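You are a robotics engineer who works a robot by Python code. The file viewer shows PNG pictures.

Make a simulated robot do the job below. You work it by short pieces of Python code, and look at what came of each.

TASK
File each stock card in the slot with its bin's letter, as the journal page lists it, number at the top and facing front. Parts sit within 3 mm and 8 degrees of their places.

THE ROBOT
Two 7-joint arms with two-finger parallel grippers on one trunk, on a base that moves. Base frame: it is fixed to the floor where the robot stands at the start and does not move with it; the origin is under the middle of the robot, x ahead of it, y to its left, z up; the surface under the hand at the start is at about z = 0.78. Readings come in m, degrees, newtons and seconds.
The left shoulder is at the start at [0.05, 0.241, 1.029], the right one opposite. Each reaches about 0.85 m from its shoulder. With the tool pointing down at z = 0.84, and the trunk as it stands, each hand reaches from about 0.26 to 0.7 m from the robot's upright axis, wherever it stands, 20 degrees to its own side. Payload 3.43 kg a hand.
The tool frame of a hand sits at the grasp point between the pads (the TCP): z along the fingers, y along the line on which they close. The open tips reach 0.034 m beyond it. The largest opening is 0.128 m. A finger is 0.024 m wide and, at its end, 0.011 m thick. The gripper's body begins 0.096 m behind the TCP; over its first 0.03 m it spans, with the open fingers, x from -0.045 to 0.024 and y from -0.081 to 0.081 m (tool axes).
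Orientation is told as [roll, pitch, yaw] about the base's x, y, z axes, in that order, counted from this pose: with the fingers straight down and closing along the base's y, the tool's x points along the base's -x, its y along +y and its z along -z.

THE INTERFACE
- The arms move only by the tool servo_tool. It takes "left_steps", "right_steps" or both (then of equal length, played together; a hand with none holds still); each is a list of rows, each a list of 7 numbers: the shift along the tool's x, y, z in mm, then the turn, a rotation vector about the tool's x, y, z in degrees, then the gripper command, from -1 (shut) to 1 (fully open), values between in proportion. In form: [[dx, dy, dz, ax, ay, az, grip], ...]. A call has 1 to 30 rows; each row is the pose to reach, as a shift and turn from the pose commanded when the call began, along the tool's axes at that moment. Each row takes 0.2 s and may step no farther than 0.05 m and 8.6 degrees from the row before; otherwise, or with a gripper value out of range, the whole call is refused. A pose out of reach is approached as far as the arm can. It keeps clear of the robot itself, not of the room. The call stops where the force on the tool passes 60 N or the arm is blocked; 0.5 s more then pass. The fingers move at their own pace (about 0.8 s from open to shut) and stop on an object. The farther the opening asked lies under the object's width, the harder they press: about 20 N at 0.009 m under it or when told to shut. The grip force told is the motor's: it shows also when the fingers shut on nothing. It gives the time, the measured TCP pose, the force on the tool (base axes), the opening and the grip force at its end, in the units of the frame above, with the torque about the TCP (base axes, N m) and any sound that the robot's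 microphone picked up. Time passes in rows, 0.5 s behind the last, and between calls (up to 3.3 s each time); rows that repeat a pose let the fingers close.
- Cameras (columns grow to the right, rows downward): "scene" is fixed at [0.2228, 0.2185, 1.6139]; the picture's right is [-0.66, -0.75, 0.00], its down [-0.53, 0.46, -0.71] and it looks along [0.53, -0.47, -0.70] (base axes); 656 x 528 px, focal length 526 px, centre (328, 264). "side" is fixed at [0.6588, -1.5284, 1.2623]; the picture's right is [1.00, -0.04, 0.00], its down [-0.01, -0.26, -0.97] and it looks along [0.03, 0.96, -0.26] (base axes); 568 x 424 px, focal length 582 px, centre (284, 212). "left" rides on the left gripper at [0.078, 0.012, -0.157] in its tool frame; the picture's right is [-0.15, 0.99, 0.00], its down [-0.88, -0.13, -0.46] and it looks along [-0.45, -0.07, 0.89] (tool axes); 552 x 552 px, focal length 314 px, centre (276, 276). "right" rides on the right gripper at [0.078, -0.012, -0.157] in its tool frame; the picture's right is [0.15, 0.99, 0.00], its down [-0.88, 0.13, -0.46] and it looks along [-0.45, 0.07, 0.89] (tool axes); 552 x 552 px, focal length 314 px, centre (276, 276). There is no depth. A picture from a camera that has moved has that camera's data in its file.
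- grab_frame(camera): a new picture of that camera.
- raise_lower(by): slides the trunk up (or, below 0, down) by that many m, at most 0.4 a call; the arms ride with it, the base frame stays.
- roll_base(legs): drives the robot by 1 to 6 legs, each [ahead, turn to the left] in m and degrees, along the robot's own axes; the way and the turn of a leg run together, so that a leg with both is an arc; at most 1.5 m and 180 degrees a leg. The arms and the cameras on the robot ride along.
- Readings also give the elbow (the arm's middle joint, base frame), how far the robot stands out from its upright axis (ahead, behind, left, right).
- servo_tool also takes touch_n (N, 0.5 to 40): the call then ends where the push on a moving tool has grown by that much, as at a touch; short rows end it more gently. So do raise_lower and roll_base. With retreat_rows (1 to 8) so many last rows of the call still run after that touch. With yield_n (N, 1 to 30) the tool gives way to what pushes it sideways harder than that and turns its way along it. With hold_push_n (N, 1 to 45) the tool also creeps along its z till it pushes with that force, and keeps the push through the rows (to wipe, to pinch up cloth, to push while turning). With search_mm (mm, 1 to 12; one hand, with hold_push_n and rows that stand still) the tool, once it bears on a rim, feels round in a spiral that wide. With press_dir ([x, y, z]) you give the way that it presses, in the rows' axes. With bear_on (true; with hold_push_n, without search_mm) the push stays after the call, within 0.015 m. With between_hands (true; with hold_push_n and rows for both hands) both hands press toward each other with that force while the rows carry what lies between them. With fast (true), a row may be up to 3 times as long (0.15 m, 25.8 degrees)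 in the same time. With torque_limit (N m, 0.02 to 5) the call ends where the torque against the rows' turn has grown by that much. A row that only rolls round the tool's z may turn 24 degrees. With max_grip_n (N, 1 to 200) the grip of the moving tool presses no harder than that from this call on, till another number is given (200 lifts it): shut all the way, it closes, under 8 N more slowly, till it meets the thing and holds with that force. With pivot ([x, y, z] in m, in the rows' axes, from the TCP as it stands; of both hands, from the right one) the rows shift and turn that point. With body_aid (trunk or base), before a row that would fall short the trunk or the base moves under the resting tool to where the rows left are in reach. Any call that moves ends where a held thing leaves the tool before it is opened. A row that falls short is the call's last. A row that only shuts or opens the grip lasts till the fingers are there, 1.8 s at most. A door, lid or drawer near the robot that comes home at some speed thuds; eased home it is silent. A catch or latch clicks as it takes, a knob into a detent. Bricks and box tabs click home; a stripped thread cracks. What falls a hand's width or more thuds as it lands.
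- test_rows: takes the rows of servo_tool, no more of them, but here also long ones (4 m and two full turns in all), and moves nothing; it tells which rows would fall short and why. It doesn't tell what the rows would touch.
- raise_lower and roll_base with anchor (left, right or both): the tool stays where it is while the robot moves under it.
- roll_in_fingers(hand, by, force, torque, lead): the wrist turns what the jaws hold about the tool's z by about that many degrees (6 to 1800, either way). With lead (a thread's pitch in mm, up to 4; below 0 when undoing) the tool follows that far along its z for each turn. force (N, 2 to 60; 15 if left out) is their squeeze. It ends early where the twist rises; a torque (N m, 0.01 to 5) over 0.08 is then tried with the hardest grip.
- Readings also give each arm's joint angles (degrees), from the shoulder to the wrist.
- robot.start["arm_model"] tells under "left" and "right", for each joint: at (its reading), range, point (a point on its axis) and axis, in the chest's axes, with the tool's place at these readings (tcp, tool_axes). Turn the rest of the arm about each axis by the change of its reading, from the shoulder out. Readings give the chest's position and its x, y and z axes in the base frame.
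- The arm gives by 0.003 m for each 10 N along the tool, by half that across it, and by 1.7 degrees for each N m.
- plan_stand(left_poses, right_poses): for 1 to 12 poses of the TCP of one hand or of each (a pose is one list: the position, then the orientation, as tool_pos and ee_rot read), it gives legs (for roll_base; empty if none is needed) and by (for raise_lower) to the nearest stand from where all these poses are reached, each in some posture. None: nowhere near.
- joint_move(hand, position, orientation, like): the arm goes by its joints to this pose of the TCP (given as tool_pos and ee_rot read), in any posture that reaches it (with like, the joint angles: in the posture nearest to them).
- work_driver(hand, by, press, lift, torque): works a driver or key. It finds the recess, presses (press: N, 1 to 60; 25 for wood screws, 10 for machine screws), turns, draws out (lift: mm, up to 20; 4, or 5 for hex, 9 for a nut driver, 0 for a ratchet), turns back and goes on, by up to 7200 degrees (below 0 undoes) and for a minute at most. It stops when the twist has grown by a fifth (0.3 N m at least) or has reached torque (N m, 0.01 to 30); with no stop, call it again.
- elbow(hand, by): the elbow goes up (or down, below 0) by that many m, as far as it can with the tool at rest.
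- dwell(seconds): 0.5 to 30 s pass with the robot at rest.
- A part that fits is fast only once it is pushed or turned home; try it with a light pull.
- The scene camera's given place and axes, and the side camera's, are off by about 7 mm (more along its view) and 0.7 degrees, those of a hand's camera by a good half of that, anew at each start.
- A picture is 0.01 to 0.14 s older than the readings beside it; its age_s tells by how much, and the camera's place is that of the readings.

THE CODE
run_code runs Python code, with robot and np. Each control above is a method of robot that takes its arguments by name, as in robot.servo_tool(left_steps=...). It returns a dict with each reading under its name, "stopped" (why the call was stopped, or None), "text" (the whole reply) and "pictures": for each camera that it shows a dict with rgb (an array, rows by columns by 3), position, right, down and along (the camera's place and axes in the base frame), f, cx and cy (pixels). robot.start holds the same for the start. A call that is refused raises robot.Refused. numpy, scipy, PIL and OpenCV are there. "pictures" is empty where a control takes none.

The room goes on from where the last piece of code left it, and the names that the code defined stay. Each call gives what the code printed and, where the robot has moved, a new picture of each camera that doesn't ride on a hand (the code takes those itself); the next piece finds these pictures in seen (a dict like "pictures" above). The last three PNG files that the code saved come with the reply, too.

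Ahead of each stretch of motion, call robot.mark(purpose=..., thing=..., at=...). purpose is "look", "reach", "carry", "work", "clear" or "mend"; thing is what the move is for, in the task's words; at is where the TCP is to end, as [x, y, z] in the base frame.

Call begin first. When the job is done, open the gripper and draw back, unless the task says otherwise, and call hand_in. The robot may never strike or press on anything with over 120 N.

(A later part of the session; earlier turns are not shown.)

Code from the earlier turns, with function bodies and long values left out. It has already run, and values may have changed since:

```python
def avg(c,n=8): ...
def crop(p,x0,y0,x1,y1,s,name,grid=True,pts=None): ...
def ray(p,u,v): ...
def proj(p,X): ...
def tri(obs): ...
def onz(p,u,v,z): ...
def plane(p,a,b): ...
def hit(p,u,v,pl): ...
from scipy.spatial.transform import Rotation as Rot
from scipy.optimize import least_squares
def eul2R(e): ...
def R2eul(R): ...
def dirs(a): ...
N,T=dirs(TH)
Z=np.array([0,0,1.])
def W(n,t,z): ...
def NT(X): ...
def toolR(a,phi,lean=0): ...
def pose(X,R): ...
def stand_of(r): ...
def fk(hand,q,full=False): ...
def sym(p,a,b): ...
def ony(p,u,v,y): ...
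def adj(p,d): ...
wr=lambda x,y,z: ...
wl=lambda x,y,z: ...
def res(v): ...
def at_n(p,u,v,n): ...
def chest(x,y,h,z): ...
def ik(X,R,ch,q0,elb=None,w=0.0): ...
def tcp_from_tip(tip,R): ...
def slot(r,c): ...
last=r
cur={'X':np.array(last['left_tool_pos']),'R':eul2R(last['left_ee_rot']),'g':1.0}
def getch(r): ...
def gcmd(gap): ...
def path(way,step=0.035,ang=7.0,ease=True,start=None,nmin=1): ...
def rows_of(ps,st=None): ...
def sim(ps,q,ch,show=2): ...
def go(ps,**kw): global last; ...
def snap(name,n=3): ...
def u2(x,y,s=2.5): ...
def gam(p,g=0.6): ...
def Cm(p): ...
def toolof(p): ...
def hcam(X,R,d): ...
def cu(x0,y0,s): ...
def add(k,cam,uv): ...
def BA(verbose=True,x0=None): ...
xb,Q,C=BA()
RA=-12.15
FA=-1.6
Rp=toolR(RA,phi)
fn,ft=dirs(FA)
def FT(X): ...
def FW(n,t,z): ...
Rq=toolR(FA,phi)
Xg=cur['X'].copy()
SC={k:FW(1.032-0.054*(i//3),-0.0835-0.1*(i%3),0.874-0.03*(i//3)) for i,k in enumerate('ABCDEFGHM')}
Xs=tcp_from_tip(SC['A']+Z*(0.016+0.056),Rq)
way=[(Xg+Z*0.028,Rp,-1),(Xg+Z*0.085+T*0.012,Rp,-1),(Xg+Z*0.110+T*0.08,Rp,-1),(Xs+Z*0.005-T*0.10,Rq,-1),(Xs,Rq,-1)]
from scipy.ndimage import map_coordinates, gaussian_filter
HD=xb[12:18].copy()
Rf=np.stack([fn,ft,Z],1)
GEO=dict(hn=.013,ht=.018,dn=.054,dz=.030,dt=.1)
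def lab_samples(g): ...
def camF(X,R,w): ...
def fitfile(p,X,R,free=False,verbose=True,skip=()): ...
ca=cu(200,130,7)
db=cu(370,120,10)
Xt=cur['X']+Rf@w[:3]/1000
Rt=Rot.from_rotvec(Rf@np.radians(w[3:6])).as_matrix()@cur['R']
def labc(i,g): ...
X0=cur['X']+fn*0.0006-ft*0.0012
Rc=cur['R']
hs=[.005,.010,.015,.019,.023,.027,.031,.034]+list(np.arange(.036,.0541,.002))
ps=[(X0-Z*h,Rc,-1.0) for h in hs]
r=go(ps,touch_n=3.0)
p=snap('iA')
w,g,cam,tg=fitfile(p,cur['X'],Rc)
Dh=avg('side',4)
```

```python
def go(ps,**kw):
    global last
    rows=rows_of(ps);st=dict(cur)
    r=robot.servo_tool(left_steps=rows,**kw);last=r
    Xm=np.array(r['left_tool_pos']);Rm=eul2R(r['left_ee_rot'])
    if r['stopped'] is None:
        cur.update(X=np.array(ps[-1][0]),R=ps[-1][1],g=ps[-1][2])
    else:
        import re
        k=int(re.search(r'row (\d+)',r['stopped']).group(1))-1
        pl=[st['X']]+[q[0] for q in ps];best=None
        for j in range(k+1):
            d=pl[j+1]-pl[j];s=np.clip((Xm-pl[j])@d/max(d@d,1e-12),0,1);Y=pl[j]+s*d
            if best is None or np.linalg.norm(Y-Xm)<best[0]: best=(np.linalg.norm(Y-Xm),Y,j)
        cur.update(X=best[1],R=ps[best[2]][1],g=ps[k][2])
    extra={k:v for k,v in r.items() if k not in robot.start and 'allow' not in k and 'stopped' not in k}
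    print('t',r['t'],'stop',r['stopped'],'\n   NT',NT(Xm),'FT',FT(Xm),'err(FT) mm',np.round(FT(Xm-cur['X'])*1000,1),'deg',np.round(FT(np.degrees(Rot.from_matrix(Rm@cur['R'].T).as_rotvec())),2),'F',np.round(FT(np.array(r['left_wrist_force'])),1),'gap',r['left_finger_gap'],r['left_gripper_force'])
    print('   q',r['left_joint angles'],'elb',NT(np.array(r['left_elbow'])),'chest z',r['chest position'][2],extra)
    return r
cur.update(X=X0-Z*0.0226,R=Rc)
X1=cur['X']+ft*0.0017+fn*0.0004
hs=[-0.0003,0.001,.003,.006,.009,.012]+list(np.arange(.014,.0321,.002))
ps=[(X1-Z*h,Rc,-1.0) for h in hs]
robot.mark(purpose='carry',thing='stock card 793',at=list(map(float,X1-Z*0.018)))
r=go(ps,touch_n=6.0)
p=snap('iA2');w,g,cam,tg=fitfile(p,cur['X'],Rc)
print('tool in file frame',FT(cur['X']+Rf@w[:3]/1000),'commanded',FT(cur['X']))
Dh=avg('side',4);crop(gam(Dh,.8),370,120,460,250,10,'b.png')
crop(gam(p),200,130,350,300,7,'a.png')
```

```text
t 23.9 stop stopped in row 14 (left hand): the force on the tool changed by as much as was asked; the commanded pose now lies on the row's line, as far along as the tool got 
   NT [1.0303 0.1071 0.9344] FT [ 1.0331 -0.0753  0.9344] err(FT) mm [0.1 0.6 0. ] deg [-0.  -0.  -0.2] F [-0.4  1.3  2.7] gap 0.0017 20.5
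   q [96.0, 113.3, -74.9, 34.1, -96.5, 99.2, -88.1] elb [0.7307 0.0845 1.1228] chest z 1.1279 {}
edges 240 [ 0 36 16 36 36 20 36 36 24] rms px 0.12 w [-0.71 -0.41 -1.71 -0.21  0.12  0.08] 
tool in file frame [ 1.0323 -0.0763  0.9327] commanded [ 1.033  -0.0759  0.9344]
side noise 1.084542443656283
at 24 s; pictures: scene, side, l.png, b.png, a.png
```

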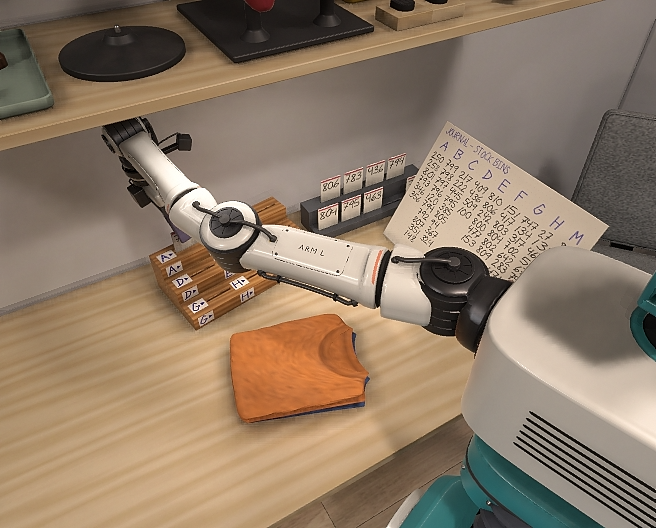

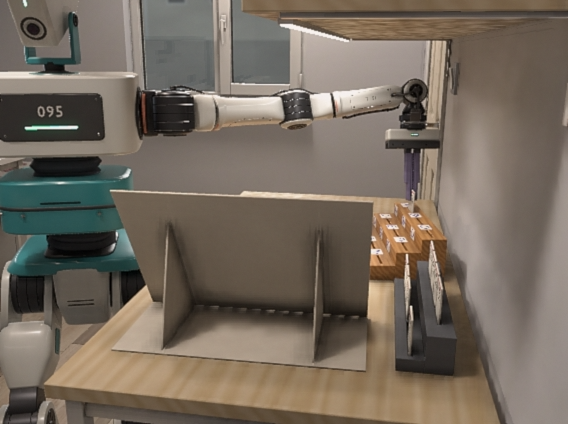

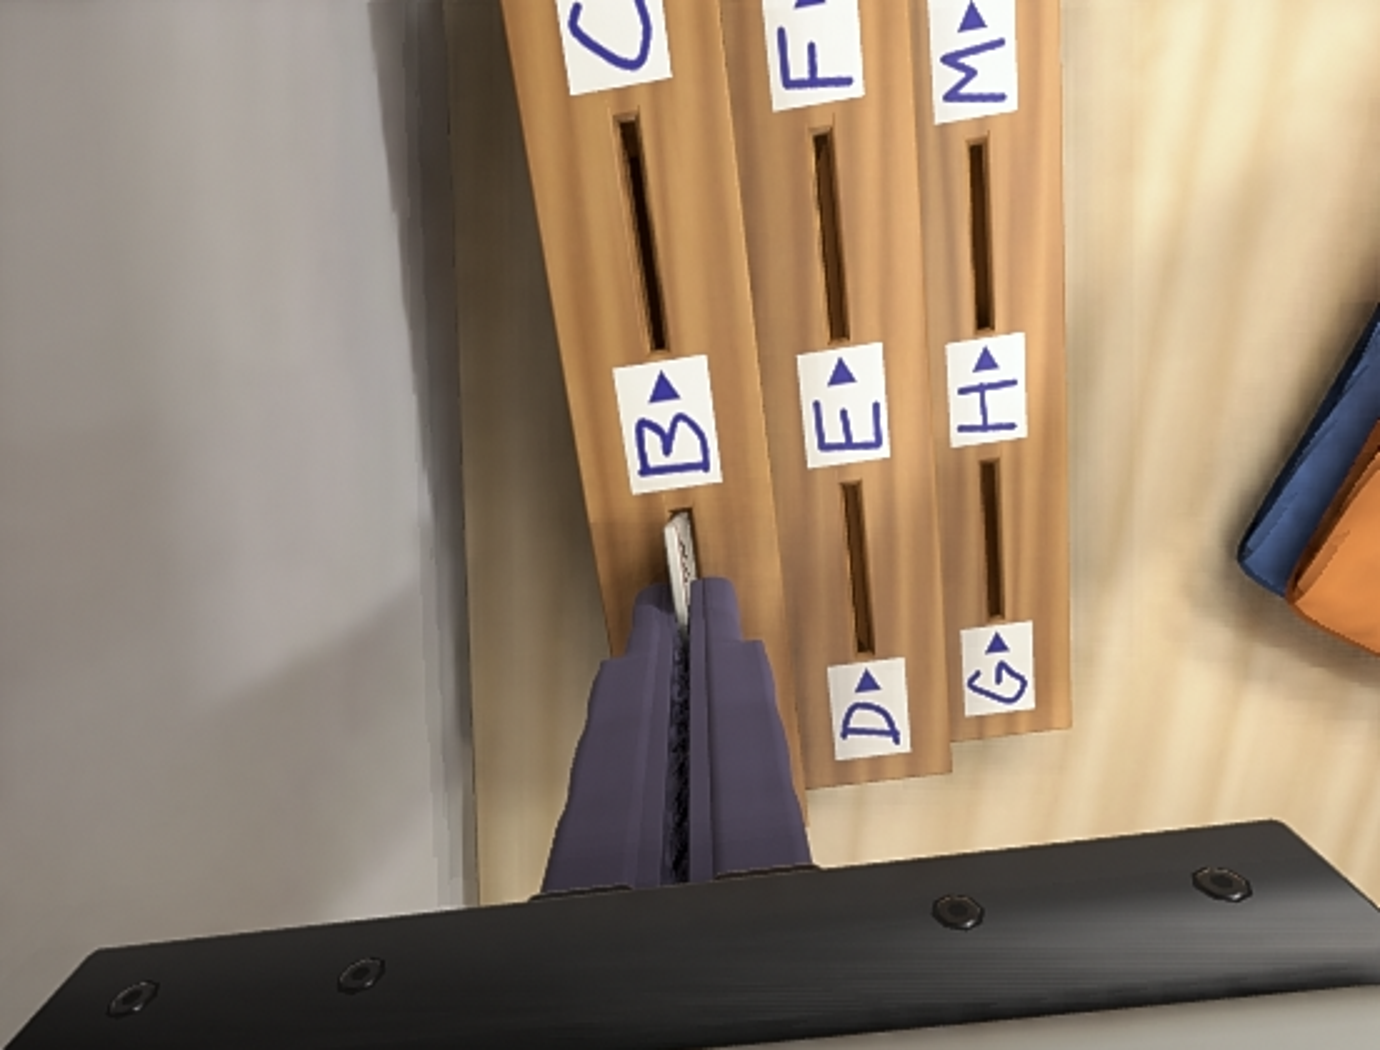

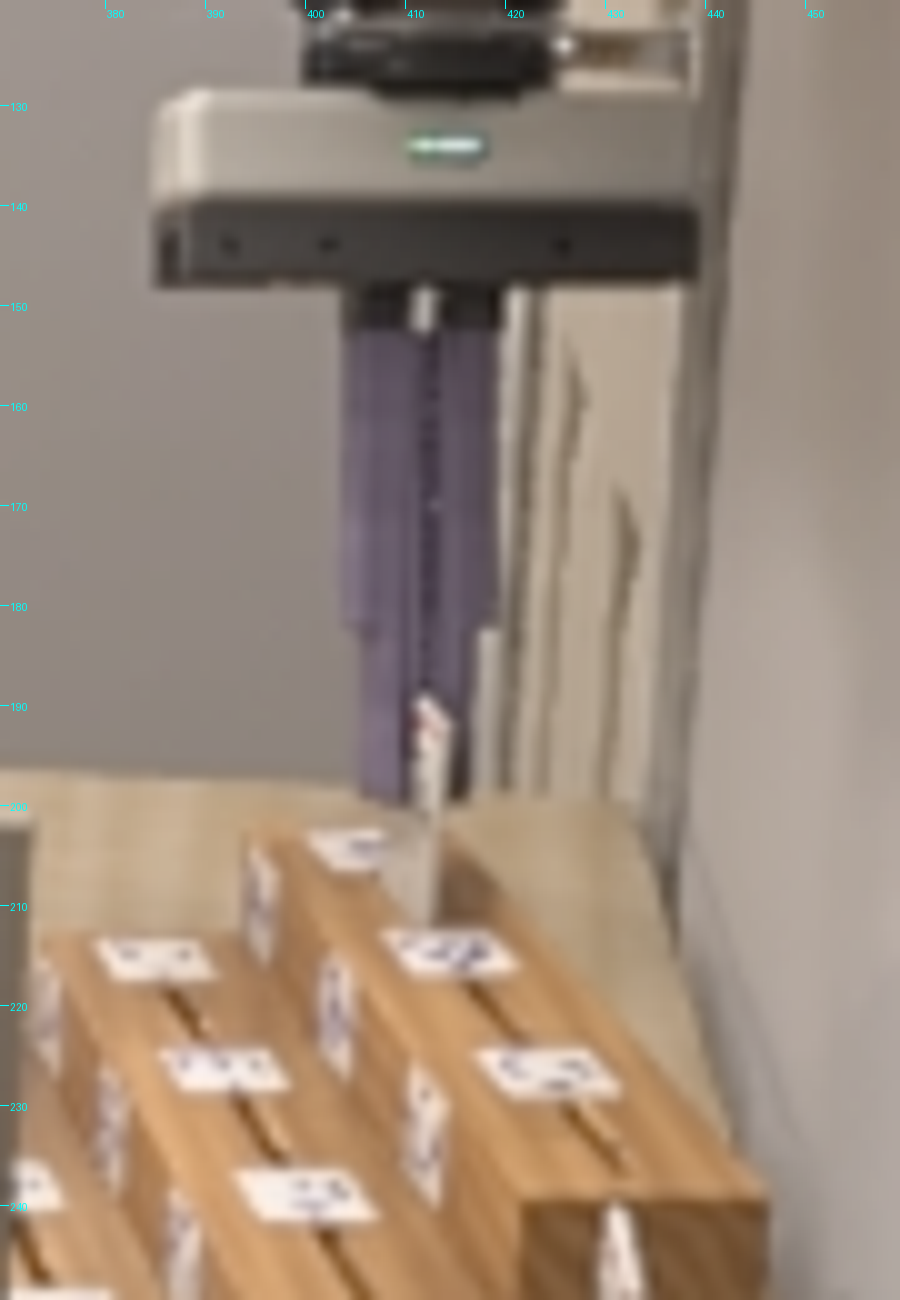

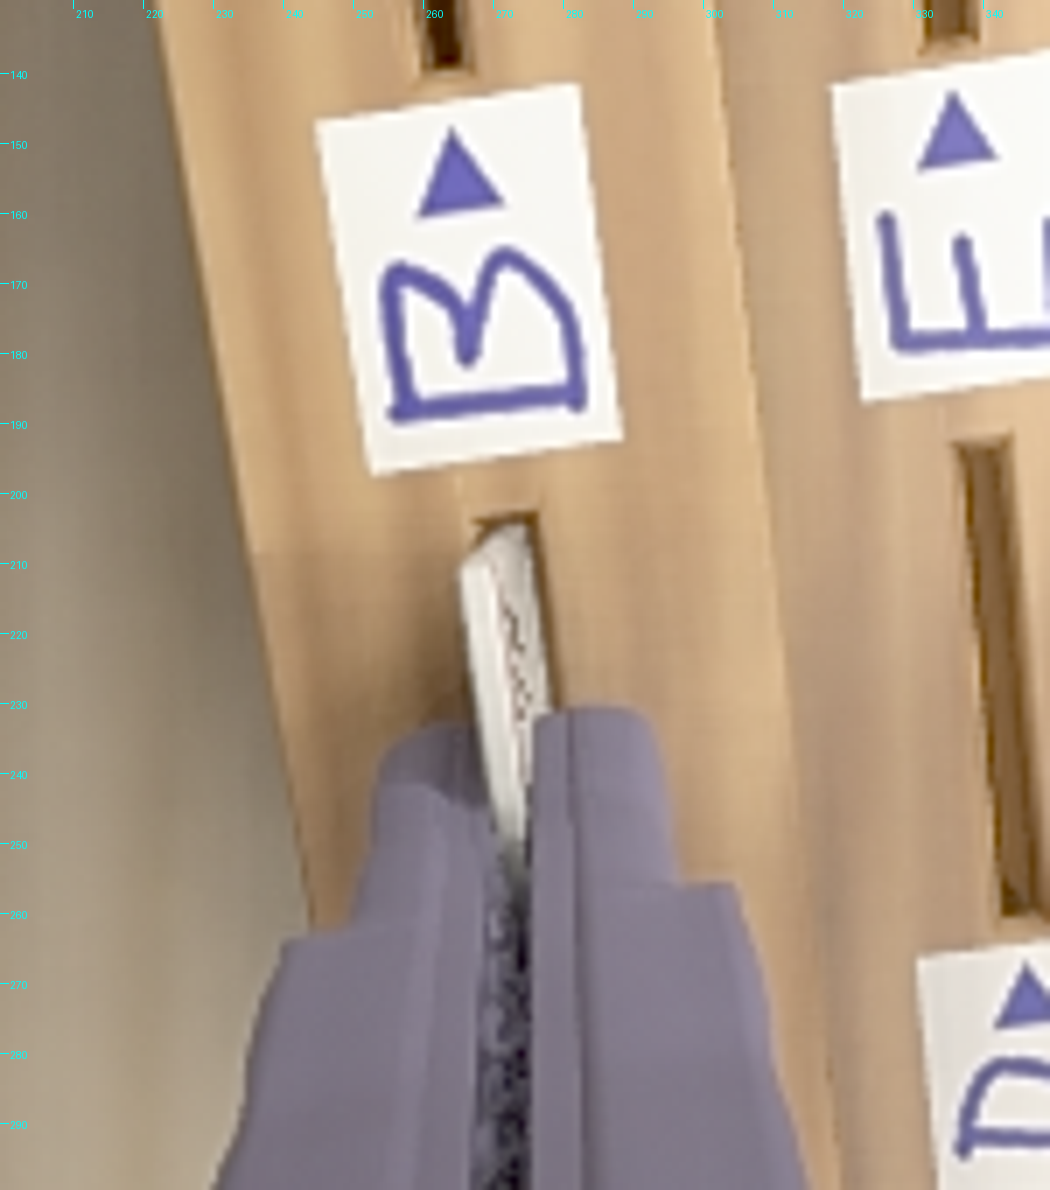

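```python
rn,rt=dirs(RA)
def RT(X): X=np.array(X);return np.stack([X@rn,X@rt,X[...,2]],-1)
for k in ['c5TL','793TR','793TL','463TR','463TL','804TR','804TL','794TR','794TL','436TR','436TL','783TR','806TL']: print(k,RT(Q[k]))
c4=W(1.0126,-0.4285,0.8625)
FR=[c4+rt*0.064*(3-i) for i in range(5)]
BK=[c4+rn*0.0437+Z*0.042+rt*(0.064*(3-i)-0.032) for i in range(4)]
print(NT(np.array(FR)),NT(np.array(BK)))
def release(name,gap=0.014,up=0.042):
    X=cur['X'].copy();R=cur['R'];g=gcmd(gap)
    ps=[(X,R,g)]+[(X+Z*up*s,R,g) for s in (0.25,0.7,1.0)]
    robot.mark(purpose='clear',thing='stock card '+name,at=list(map(float,ps[-1][0])))
    return go(ps)
def plan_pick(top,phi,dt=0.0,depth=0.024,gap=0.014,via=None,hz=0.93):
    Rp=toolR(RA,phi);g=gcmd(gap)
    Xg=tcp_from_tip(top-Z*depth+rt*dt,Rp)
    hov=depth+0.012*np.sin(np.radians(phi))+0.012
    Xa=Xg+Z*hov
    way=list(via or [])+[(Xa+Z*0.016+rt*0.04,Rp,g),(Xa,Rp,g)]
    ps=path(way,step=0.043)
    ps=[(X,R,g) for X,R,_ in ps]
    ps+=[(Xg+Z*hov*s,Rp,g) for s in (0.7,0.35,0.1,0)]+[(Xg,Rp,-1.0)]
    return ps,Xg
release('793')
pA=snap('relA');crop(gam(pA),200,130,350,300,7,'a.png')
phi=36
ps,Xg=plan_pick(BK[3],phi,dt=-0.003,depth=0.023,via=[(tcp_from_tip(W(1.05,-0.25,0.948),toolR(-9,29)),toolR(-9,29),gcmd(.014))])
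sim(ps,last['left_joint angles'],getch(last),2);print(len(ps),robot.test_rows(left_steps=rows_of(ps))['text'])
```

```text
c5TL [ 1.0158 -0.4573  0.8624]
793TR [ 1.0154 -0.448   0.8618]
793TL [ 1.0159 -0.3931  0.8622]
463TR [ 1.0159 -0.3834  0.8621]
463TL [ 1.0158 -0.329   0.8622]
804TR [ 1.0138 -0.2554  0.8643]
804TL [ 1.0157 -0.2015  0.8635]
794TR [ 1.0591 -0.48    0.9052]
794TL [ 1.06   -0.426   0.9041]
436TR [ 1.0598 -0.4157  0.9038]
436TL [ 1.0592 -0.3611  0.9047]
783TR [ 1.0581 -0.3511  0.9059]
806TL [ 1.0593 -0.2334  0.9049]
[[ 1.0141 -0.2365  0.8625]
 [ 1.0136 -0.3005  0.8625]
 [ 1.0131 -0.3645  0.8625]
 [ 1.0126 -0.4285  0.8625]
 [ 1.0121 -0.4925  0.8625]] [[ 1.0576 -0.2688  0.9045]
 [ 1.0571 -0.3328  0.9045]
 [ 1.0565 -0.3968  0.9045]
 [ 1.056  -0.4608  0.9045]]
t 25.8 stop None 
   NT [1.0312 0.1064 0.976 ] FT [ 1.0339 -0.0761  0.976 ] err(FT) mm [ 0.9 -0.1 -0.4] deg [-0.  -0.  -0.2] F [ 0.2  0.6 -0.2] gap 0.0139 0.1
   q [84.9, 111.4, -62.3, 30.2, -96.9, 103.0, -89.0] elb [0.7361 0.078  1.1437] chest z 1.1279 {}
0 [1.0314 0.089  0.9766] [ 87. 112. -64.  34. -96. 103. -86.] 0.0 elb [0.736  0.0779 1.1415] wr [1.0228 0.1408 1.2067] 0.595
2 [1.0359 0.0158 0.9772] [ 94. 112. -70.  46. -91. 102. -75.] 0.0 elb [0.7361 0.0783 1.1282] wr [1.0272 0.0824 1.2035] 0.576
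4 [ 1.0403 -0.0608  0.9776] [ 97. 109. -75.  53. -86.  99. -67.] 0.0 elb [0.7449 0.0662 1.1221] wr [1.0321 0.0209 1.1988] 0.563
6 [ 1.0444 -0.1373  0.9777] [ 99. 105. -80.  57. -81.  93. -61.] 0.0 elb [0.758  0.0454 1.1217] wr [ 1.0371 -0.0409  1.193 ] 0.556
8 [ 1.0483 -0.2139  0.9777] [ 99.  99. -83.  57. -76.  87. -57.] 0.0 elb [0.7731 0.0162 1.1256] wr [ 1.0424 -0.1032  1.1861] 0.556
10 [ 1.0522 -0.2909  0.9765] [ 98.  91. -86.  53. -72.  81. -56.] 0.0 elb [ 0.7882 -0.0255  1.1316] wr [ 1.0488 -0.1682  1.1781] 0.564
12 [ 1.0556 -0.3678  0.9712] [ 95.  80. -87.  44. -67.  77. -57.] 0.0 elb [ 0.7986 -0.0804  1.1351] wr [ 1.0552 -0.2342  1.1657] 0.58
14 [ 1.0564 -0.4327  0.9566] [ 91.  69. -86.  32. -63.  74. -60.] 0.0 elb [ 0.7985 -0.1418  1.1324] wr [ 1.0575 -0.294   1.1475] 0.597
16 [ 1.0562 -0.4439  0.9384] [ 89.  67. -86.  29. -62.  72. -61.] 0.0 elb [ 0.797  -0.1545  1.1257] wr [ 1.0573 -0.3051  1.1294] 0.6
18 [ 1.0562 -0.4439  0.9132] [ 84.  66. -85.  29. -59.  69. -63.] 0.0 elb [ 0.7966 -0.1556  1.1156] wr [ 1.0573 -0.3051  1.1041] 0.601
20 [ 1.0562 -0.4439  0.909 ] [ 84.  66. -85.  29. -59.  69. -64.] 0.0 elb [ 0.7965 -0.156   1.1139] wr [ 1.0573 -0.3051  1.0999] 0.601
21 every row is in reach
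at 26 s; pictures: scene, side, l.png, a.png
```

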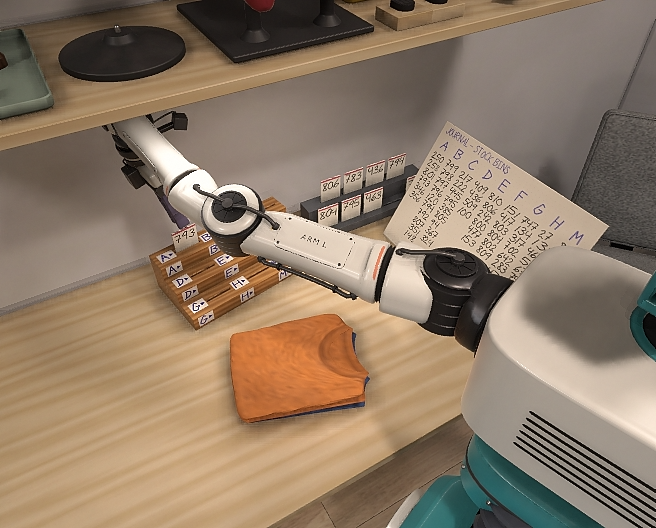

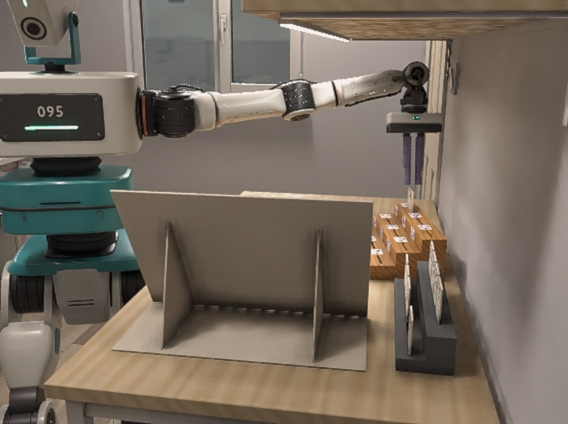

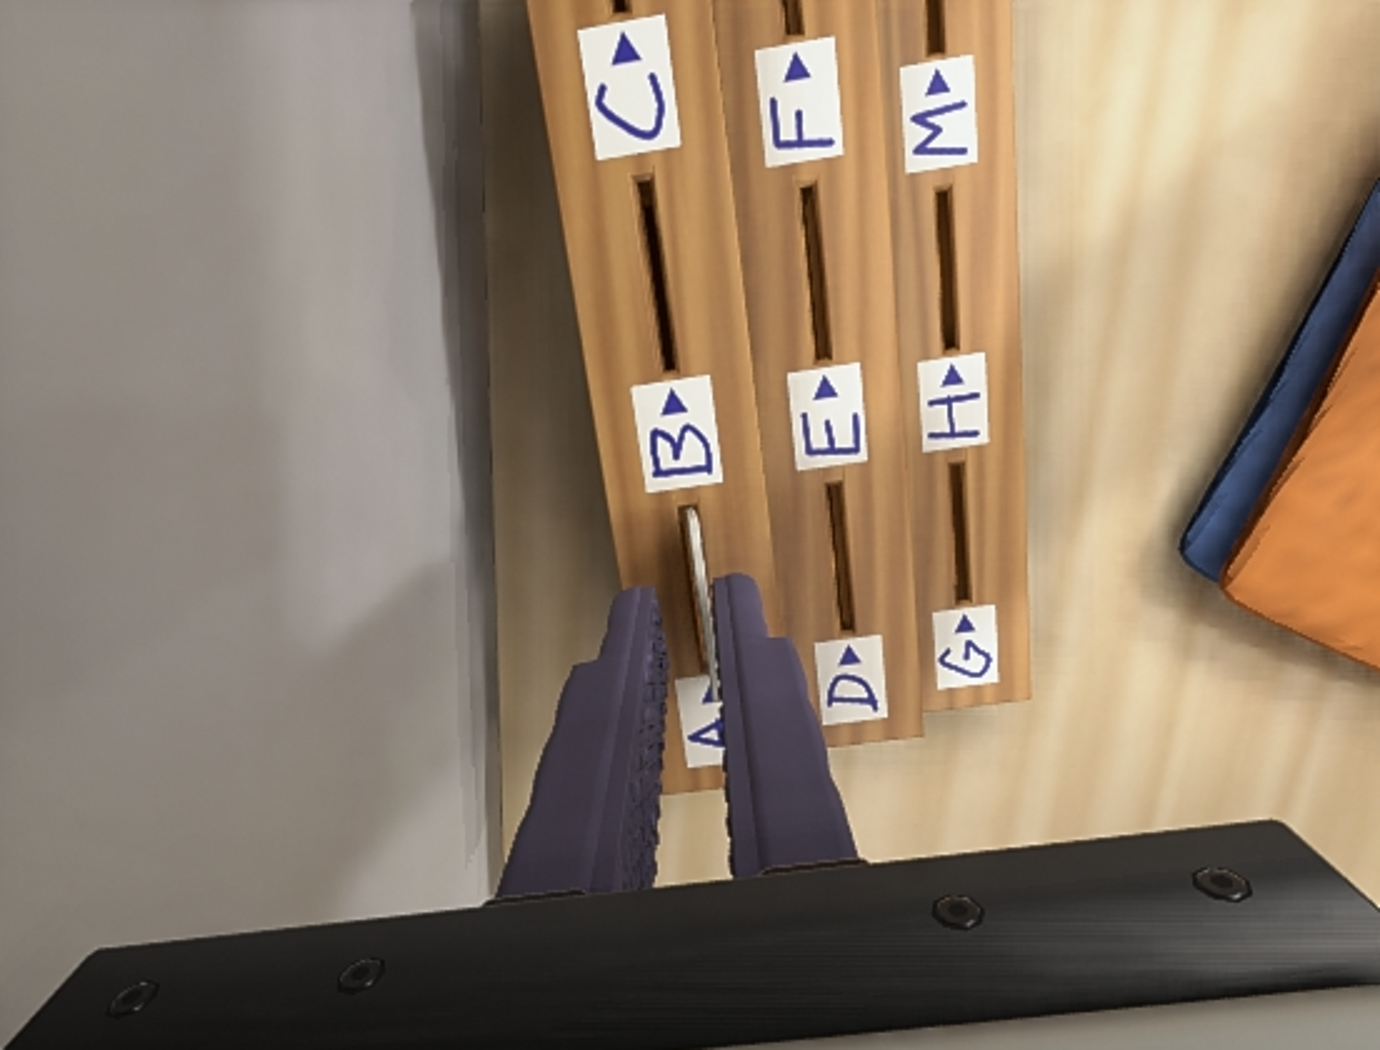

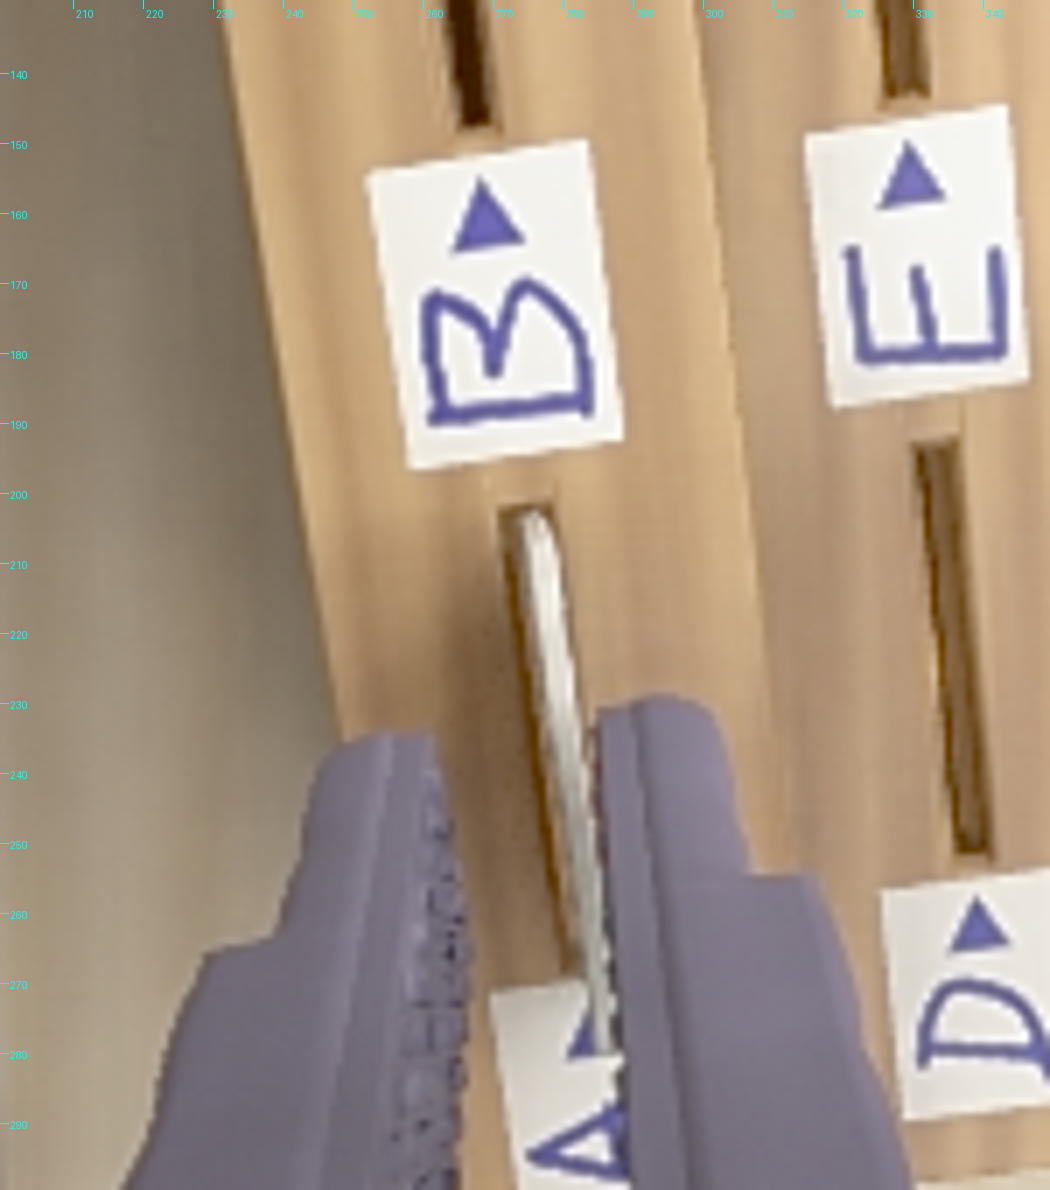

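```python
w,g,cam,tg=fitfile(pA,cur['X'],cur['R'])
print(FT(onz(cam,*ca(533,512),.9265)),FT(onz(cam,*ca(607,1052),.9265)))
for nm,xy in [('outer L',(498,508)),('outer R',(553,502)),('B dark L',(459,126)),('B dark R',(489,124))]: print(nm,FT(onz(cam,*ca(*xy),.874)))
Dh=avg('side',4);crop(gam(Dh,.8),390,170,440,230,18,'b.png',pts=proj(C['D'],np.array([FW(1.032,-0.1105,z) for z in(.874,.9265)]+[FW(1.032,-0.0565,z) for z in(.874,.9265)])))
crop(gam(pA,.8),240,40,340,160,10,'a.png')
```

```text
edges 302 [18 36 32 36 36 36 36 36 36] rms px 0.12 w [-0.07 -0.89 -2.21 -0.18  0.14  0.07] 
[ 1.0292 -0.1132  0.9265] [ 1.0291 -0.0575  0.9265]
outer L [ 1.0352 -0.1126  0.874 ]
outer R [ 1.0285 -0.1124  0.874 ]
B dark L [ 1.0336 -0.1562  0.874 ]
B dark R [ 1.0301 -0.1559  0.874 ]
side noise 1.083912538594252
at 26 s; pictures: b.png, a.png
```

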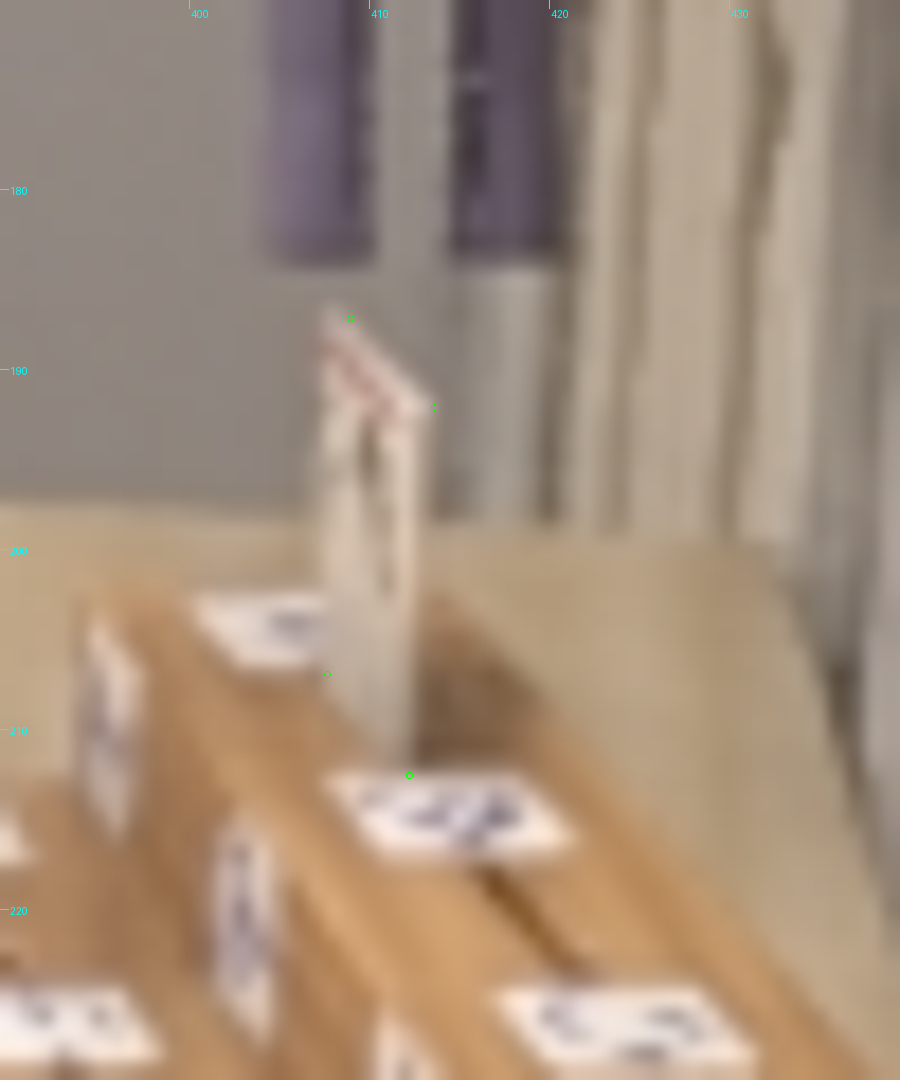

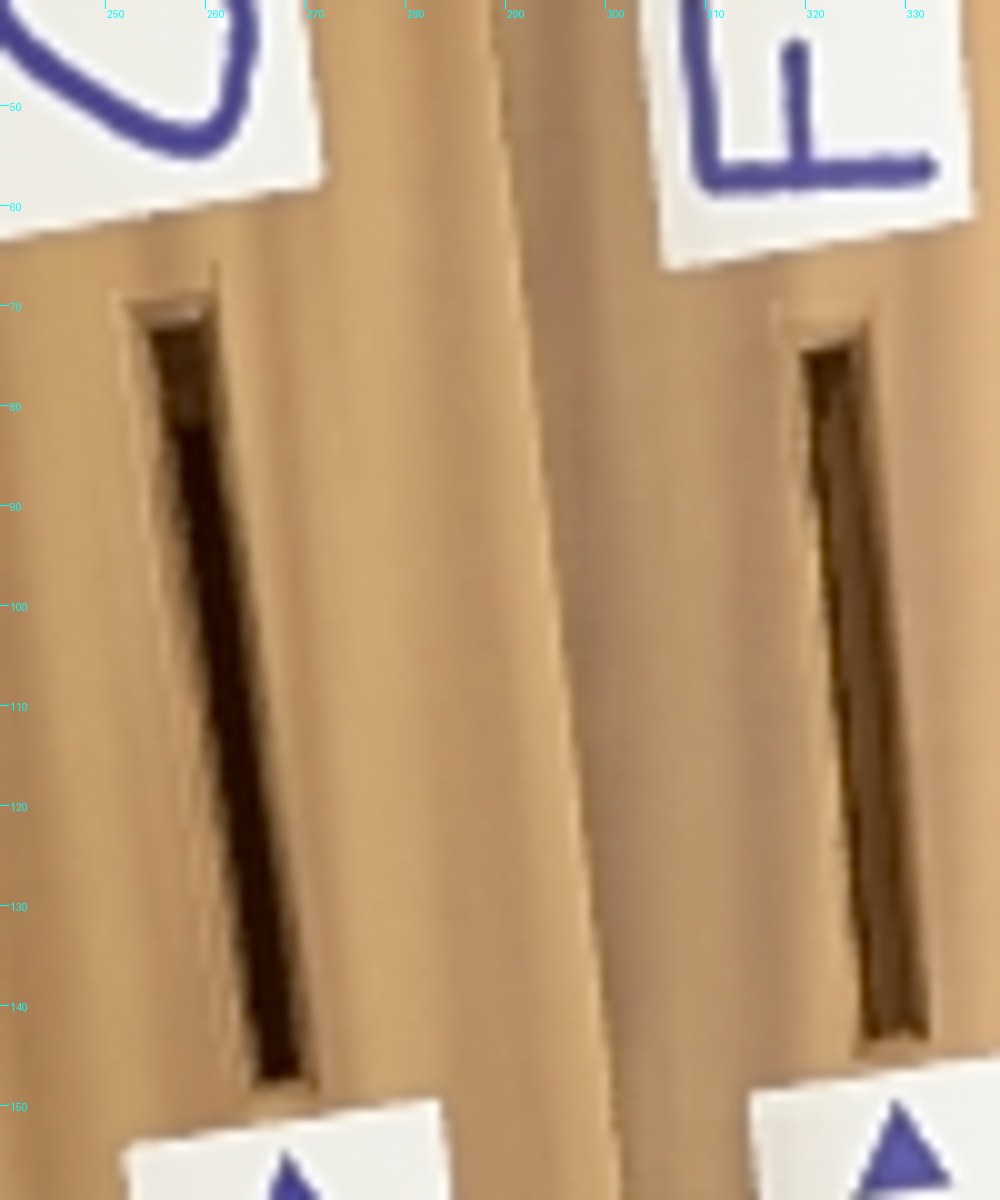

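```python
cb=cu(240,40,10)
print('slot B inner',FT(onz(cam,*cb(178,327),.8724)),FT(onz(cam,*cb(278,1082),.8724)))
robot.mark(purpose='reach',thing='stock card 794',at=list(map(float,Xg)))
go(ps);p=snap('g794')
crop(gam(p),200,150,350,320,7,'a.png')
```

```text
slot B inner [ 1.0316 -0.2112  0.8724] [ 1.0318 -0.156   0.8724]
t 30.6 stop None 
   NT [ 1.0565 -0.4418  0.9078] FT [ 0.9626 -0.6203  0.9078] err(FT) mm [ 0.6  1.9 -1.2] deg [ 0.07 -0.18 -0.03] F [-1.1  0.2  1.3] gap 0.0026 20.0
   q [83.1, 66.8, -84.6, 29.9, -59.1, 68.5, -63.2] elb [ 0.7993 -0.1528  1.1107] chest z 1.1282 {}
at 31 s; pictures: scene, side, l.png, a.png
```

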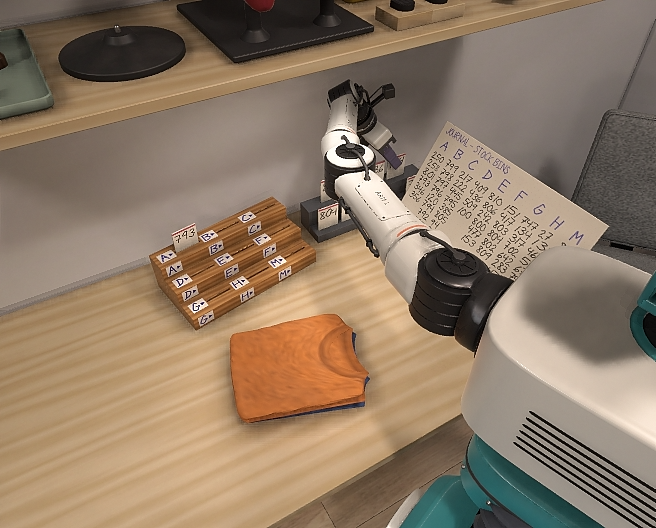

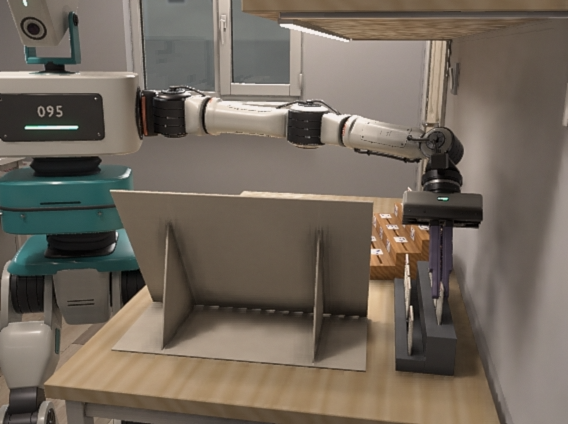

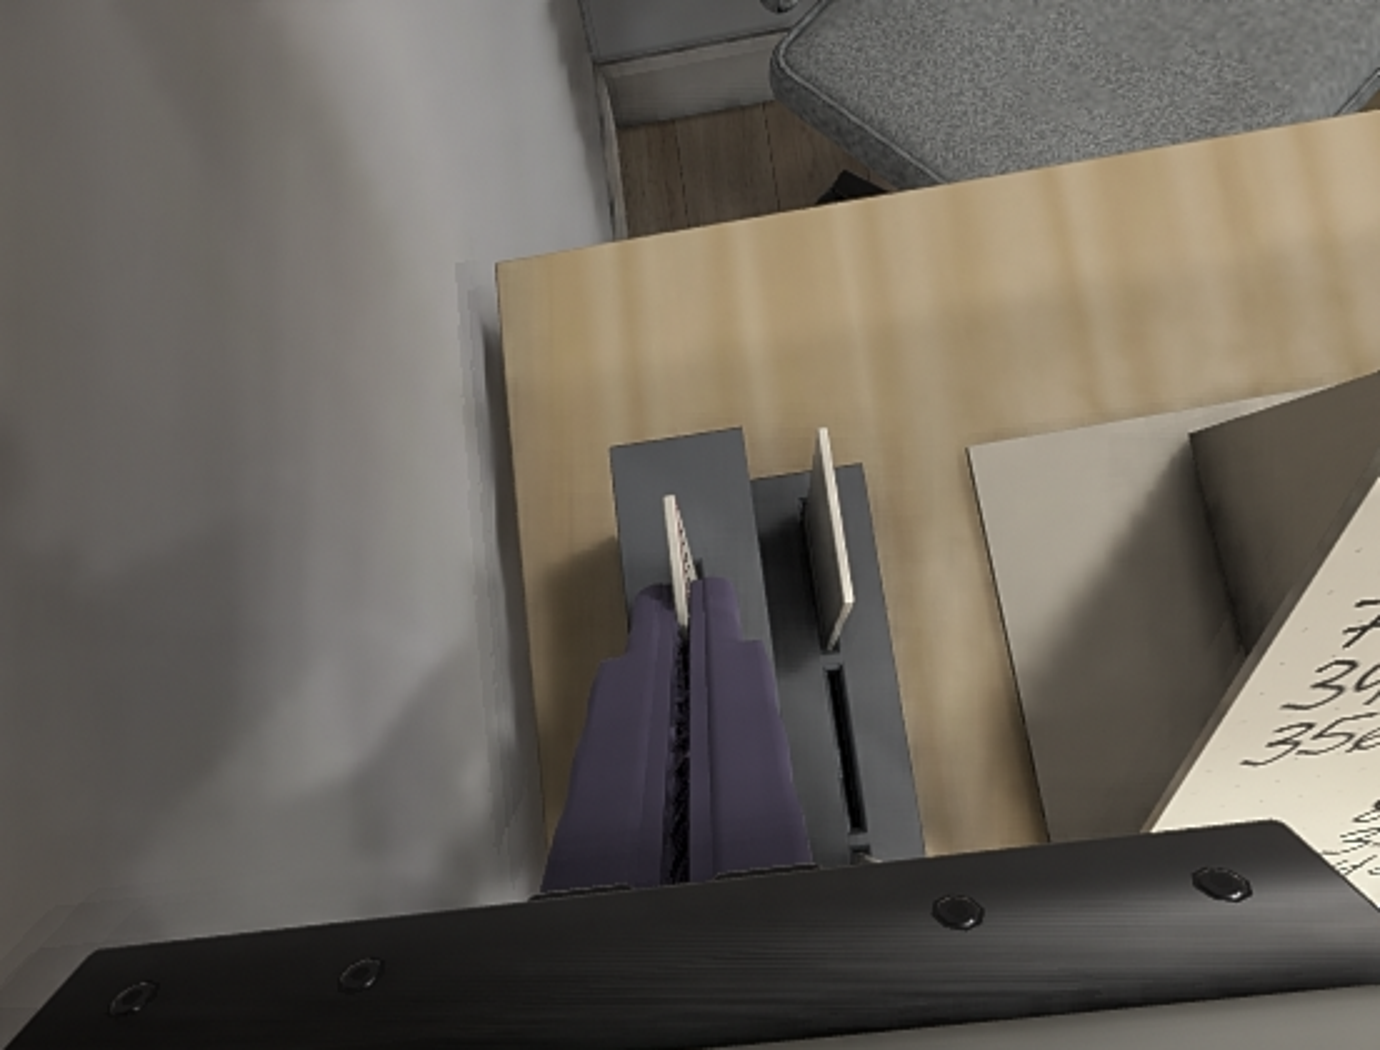

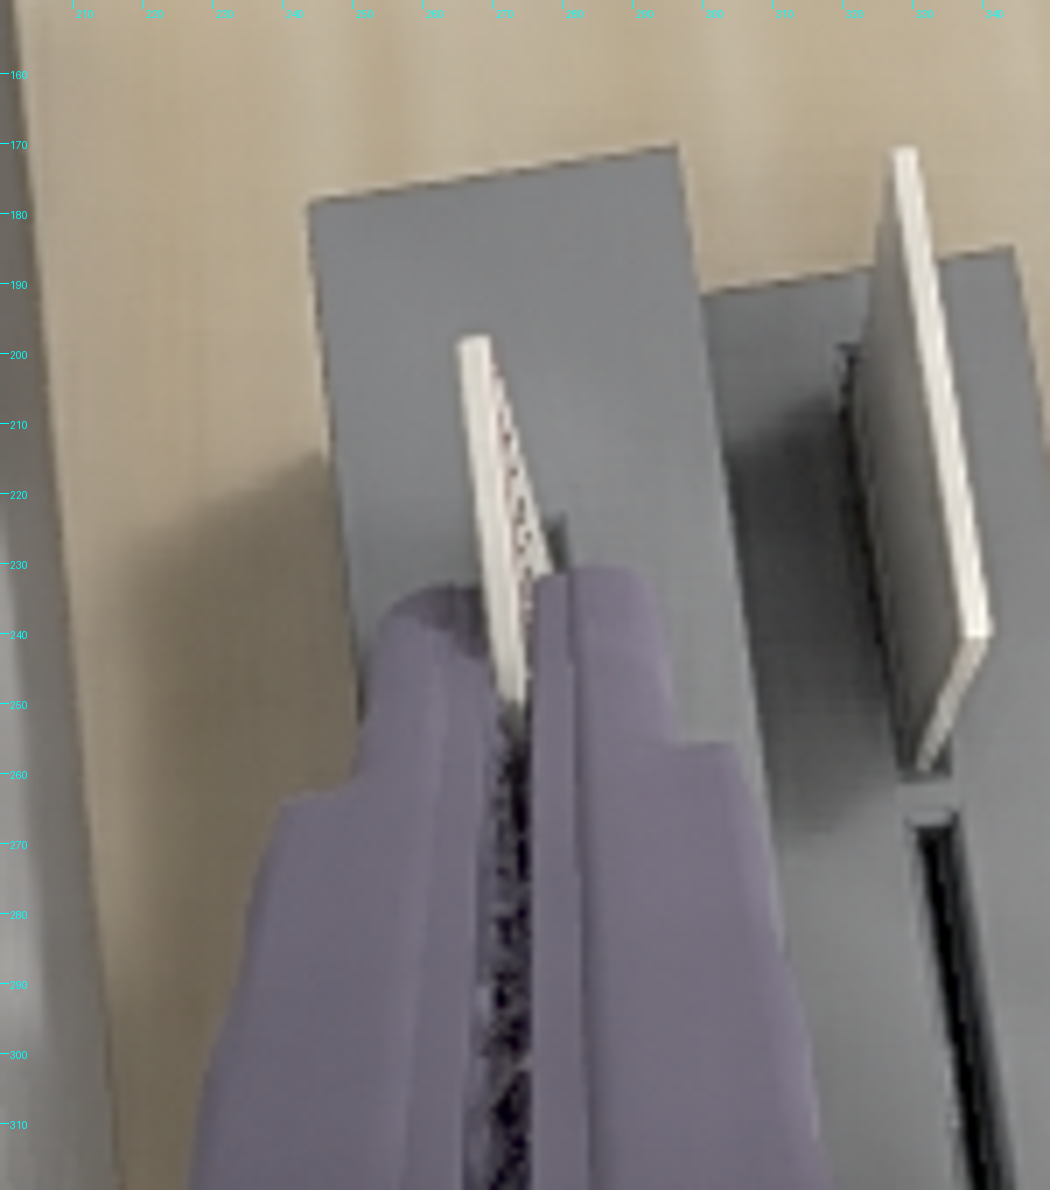

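```python
cg=cu(200,150,7)
CW=0.054;CH=0.076
def card_in_hand(uv,top_above_tip,phi,a=RA):
    """offset of the card's middle from the fingertip centre along the row (n,t), from its top right corner"""
    R=toolR(a,phi);X=-0.034*R[:,2];n_,t_=dirs(a)
    Pp=onz(hcam(X,R,HD),*uv,top_above_tip)
    return np.array([Pp@n_,Pp@t_+CW/2])
ob=[(Q['rbbR'],cg(307,201)),(Q['rbfR'],cg(679,145)),(Q['rffR'],cg(1014,245)),(Q['c5TL'],cg(980,637))]
s=least_squares(lambda d:np.concatenate([proj(hcam(cur['X']+d/1000,cur['R'],HD),X)-uv for X,uv in ob]),np.zeros(3));print('tool offset',RT(s.x),s.fun)
tipz=(cur['X']+cur['R'][:,2]*.034)[2]+s.x[2]/1000
print('top above tip',0.9047-tipz,card_in_hand(cg(473,336),0.9047-tipz,36),'793:',card_in_hand(ca(472,567),0.0255,12))
print('wall',NT(onz(hcam(cur['X'],cur['R'],HD),247.5,51,0)),NT(onz(hcam(cur['X'],cur['R'],HD),250,94,0)))
```

```text
tool offset [ 0.6385  1.8957 -1.675 ] [ 0.4764 -0.5479  0.1606 -0.2949  0.5026  0.1381 -0.9427  0.6318]
top above tip 0.024874981405943575 [-0.      0.0011] 793: [0.0003 0.0001]
wall [ 1.12  -1.495  0.   ] [ 1.1309 -1.3053  0.    ]
at 31 s; pictures: none, as the robot has not moved
```

```python
OFF=np.array([-0.0005,-0.0002,-0.0015])   # file-frame fit minus commanded pose, in FT
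HOLD={}
def slot_tcp(k,h):
    R=toolR(FA,HOLD['phi'])
    tip=SC[k]+Z*(h+HOLD['below'])-ft*HOLD['dt']-fn*HOLD['dn']-Rf@OFF
    return tcp_from_tip(tip,R),R
def plan_carry(k,way0,h1=0.026,h2=0.006,lead=None):
    X1,R=slot_tcp(k,h1);X2,_=slot_tcp(k,h2)
    lead=lead if lead is not None else -ft*0.05+Z*0.006
    ps=path(way0+[(X1+lead,R,-1),(X1,R,-1)],step=0.043)
    ps+=[(X1+(X2-X1)*s,R,-1.0) for s in (0.4,0.8,1.0)]
    return ps
def carry(name,k,ps):
    t=robot.test_rows(left_steps=rows_of(ps))['text'];print(len(ps),t)
    assert t=='every row is in reach'
    robot.mark(purpose='carry',thing='stock card '+name,at=list(map(float,ps[-1][0])))
    go(ps);return check(k)
def check(k):
    p=snap('h'+k);w,g,cam,tg=fitfile(p,cur['X'],cur['R'])
    Xt=cur['X']+Rf@w[:3]/1000;Rt=Rot.from_rotvec(Rf@np.radians(w[3:6])).as_matrix()@cur['R']
    Rn=toolR(FA,HOLD['phi'])
    loc=lambda v:Xt+Rt@(np.array([0,0,.034])+Rn.T@v)
    bc=loc(ft*HOLD['dt']+fn*HOLD['dn']-Z*HOLD['below'])
    e=FT(bc-SC[k]);print('card foot minus slot (mm)',np.round(e*1000,2))
    pts=[loc(ft*(HOLD['dt']-CW/2)+fn*HOLD['dn']+Z*(h-HOLD['below'])) for h in (0,CH)]+[SC[k]-ft*0.029+fn*s for s in(-.0033,.0033)]
    crop(gam(p,.7),220,150,330,290,9,'a.png',pts=proj(cam,np.array(pts)))
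    return e
HOLD.update(phi=36,dt=0.0011,dn=0.0,below=0.0511)
Xg=cur['X'].copy();Rp=cur['R']
ps=plan_carry('B',[(Xg+Z*0.028,Rp,-1),(Xg+Z*0.062-rn*0.011+rt*0.003,Rp,-1),(Xg+Z*0.080-rn*0.018+rt*0.07,Rp,-1)])
for X,R,g in ps: print(NT(X+R[:,2]*.034-Z*HOLD['below']),end=' ')
e=carry('794','B',ps)
```

```text
[ 1.056  -0.4638  0.8484] [ 1.0475 -0.4626  0.8853] [ 1.0426 -0.4403  0.9034] [ 1.0387 -0.3953  0.9104] [ 1.0382 -0.3568  0.9104] [ 1.0405 -0.3178  0.9103] [ 1.0448 -0.2784  0.9102] [ 1.0499 -0.2387  0.9099] [ 1.0551 -0.1989  0.9096] [ 1.0593 -0.1592  0.9092] [ 1.0615 -0.1198  0.9087] [ 1.0609 -0.0808  0.9081] [ 1.0564 -0.0424  0.9072] [ 1.0512 -0.0127  0.9033] [ 1.0488 -0.0005  0.9015] [ 1.0488 -0.0005  0.8935] [ 1.0488 -0.0005  0.8855] [ 1.0488 -0.0005  0.8815] 18 every row is in reach
t 34.5 stop None 
   NT [1.0461 0.019  0.9591] FT [ 1.0332 -0.1647  0.9591] err(FT) mm [ 0.7 -0.3 -1. ] deg [ 0.1  -0.32  0.03] F [ 0.5 -1.1  0.1] gap 0.0021 20.7
   q [99.7, 113.9, -76.7, 35.0, -74.4, 97.2, -84.7] elb [0.7286 0.0864 1.1123] chest z 1.1228 {}
edges 174 [ 0  0 33  0 33 36  0 36 36] rms px 0.14 w [ 0.05  0.18 -3.04 -0.09 -0.06  0.04] 
card foot minus slot (mm) [0.65 0.26 4.49]
at 35 s; pictures: scene, side, l.png, a.png
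```

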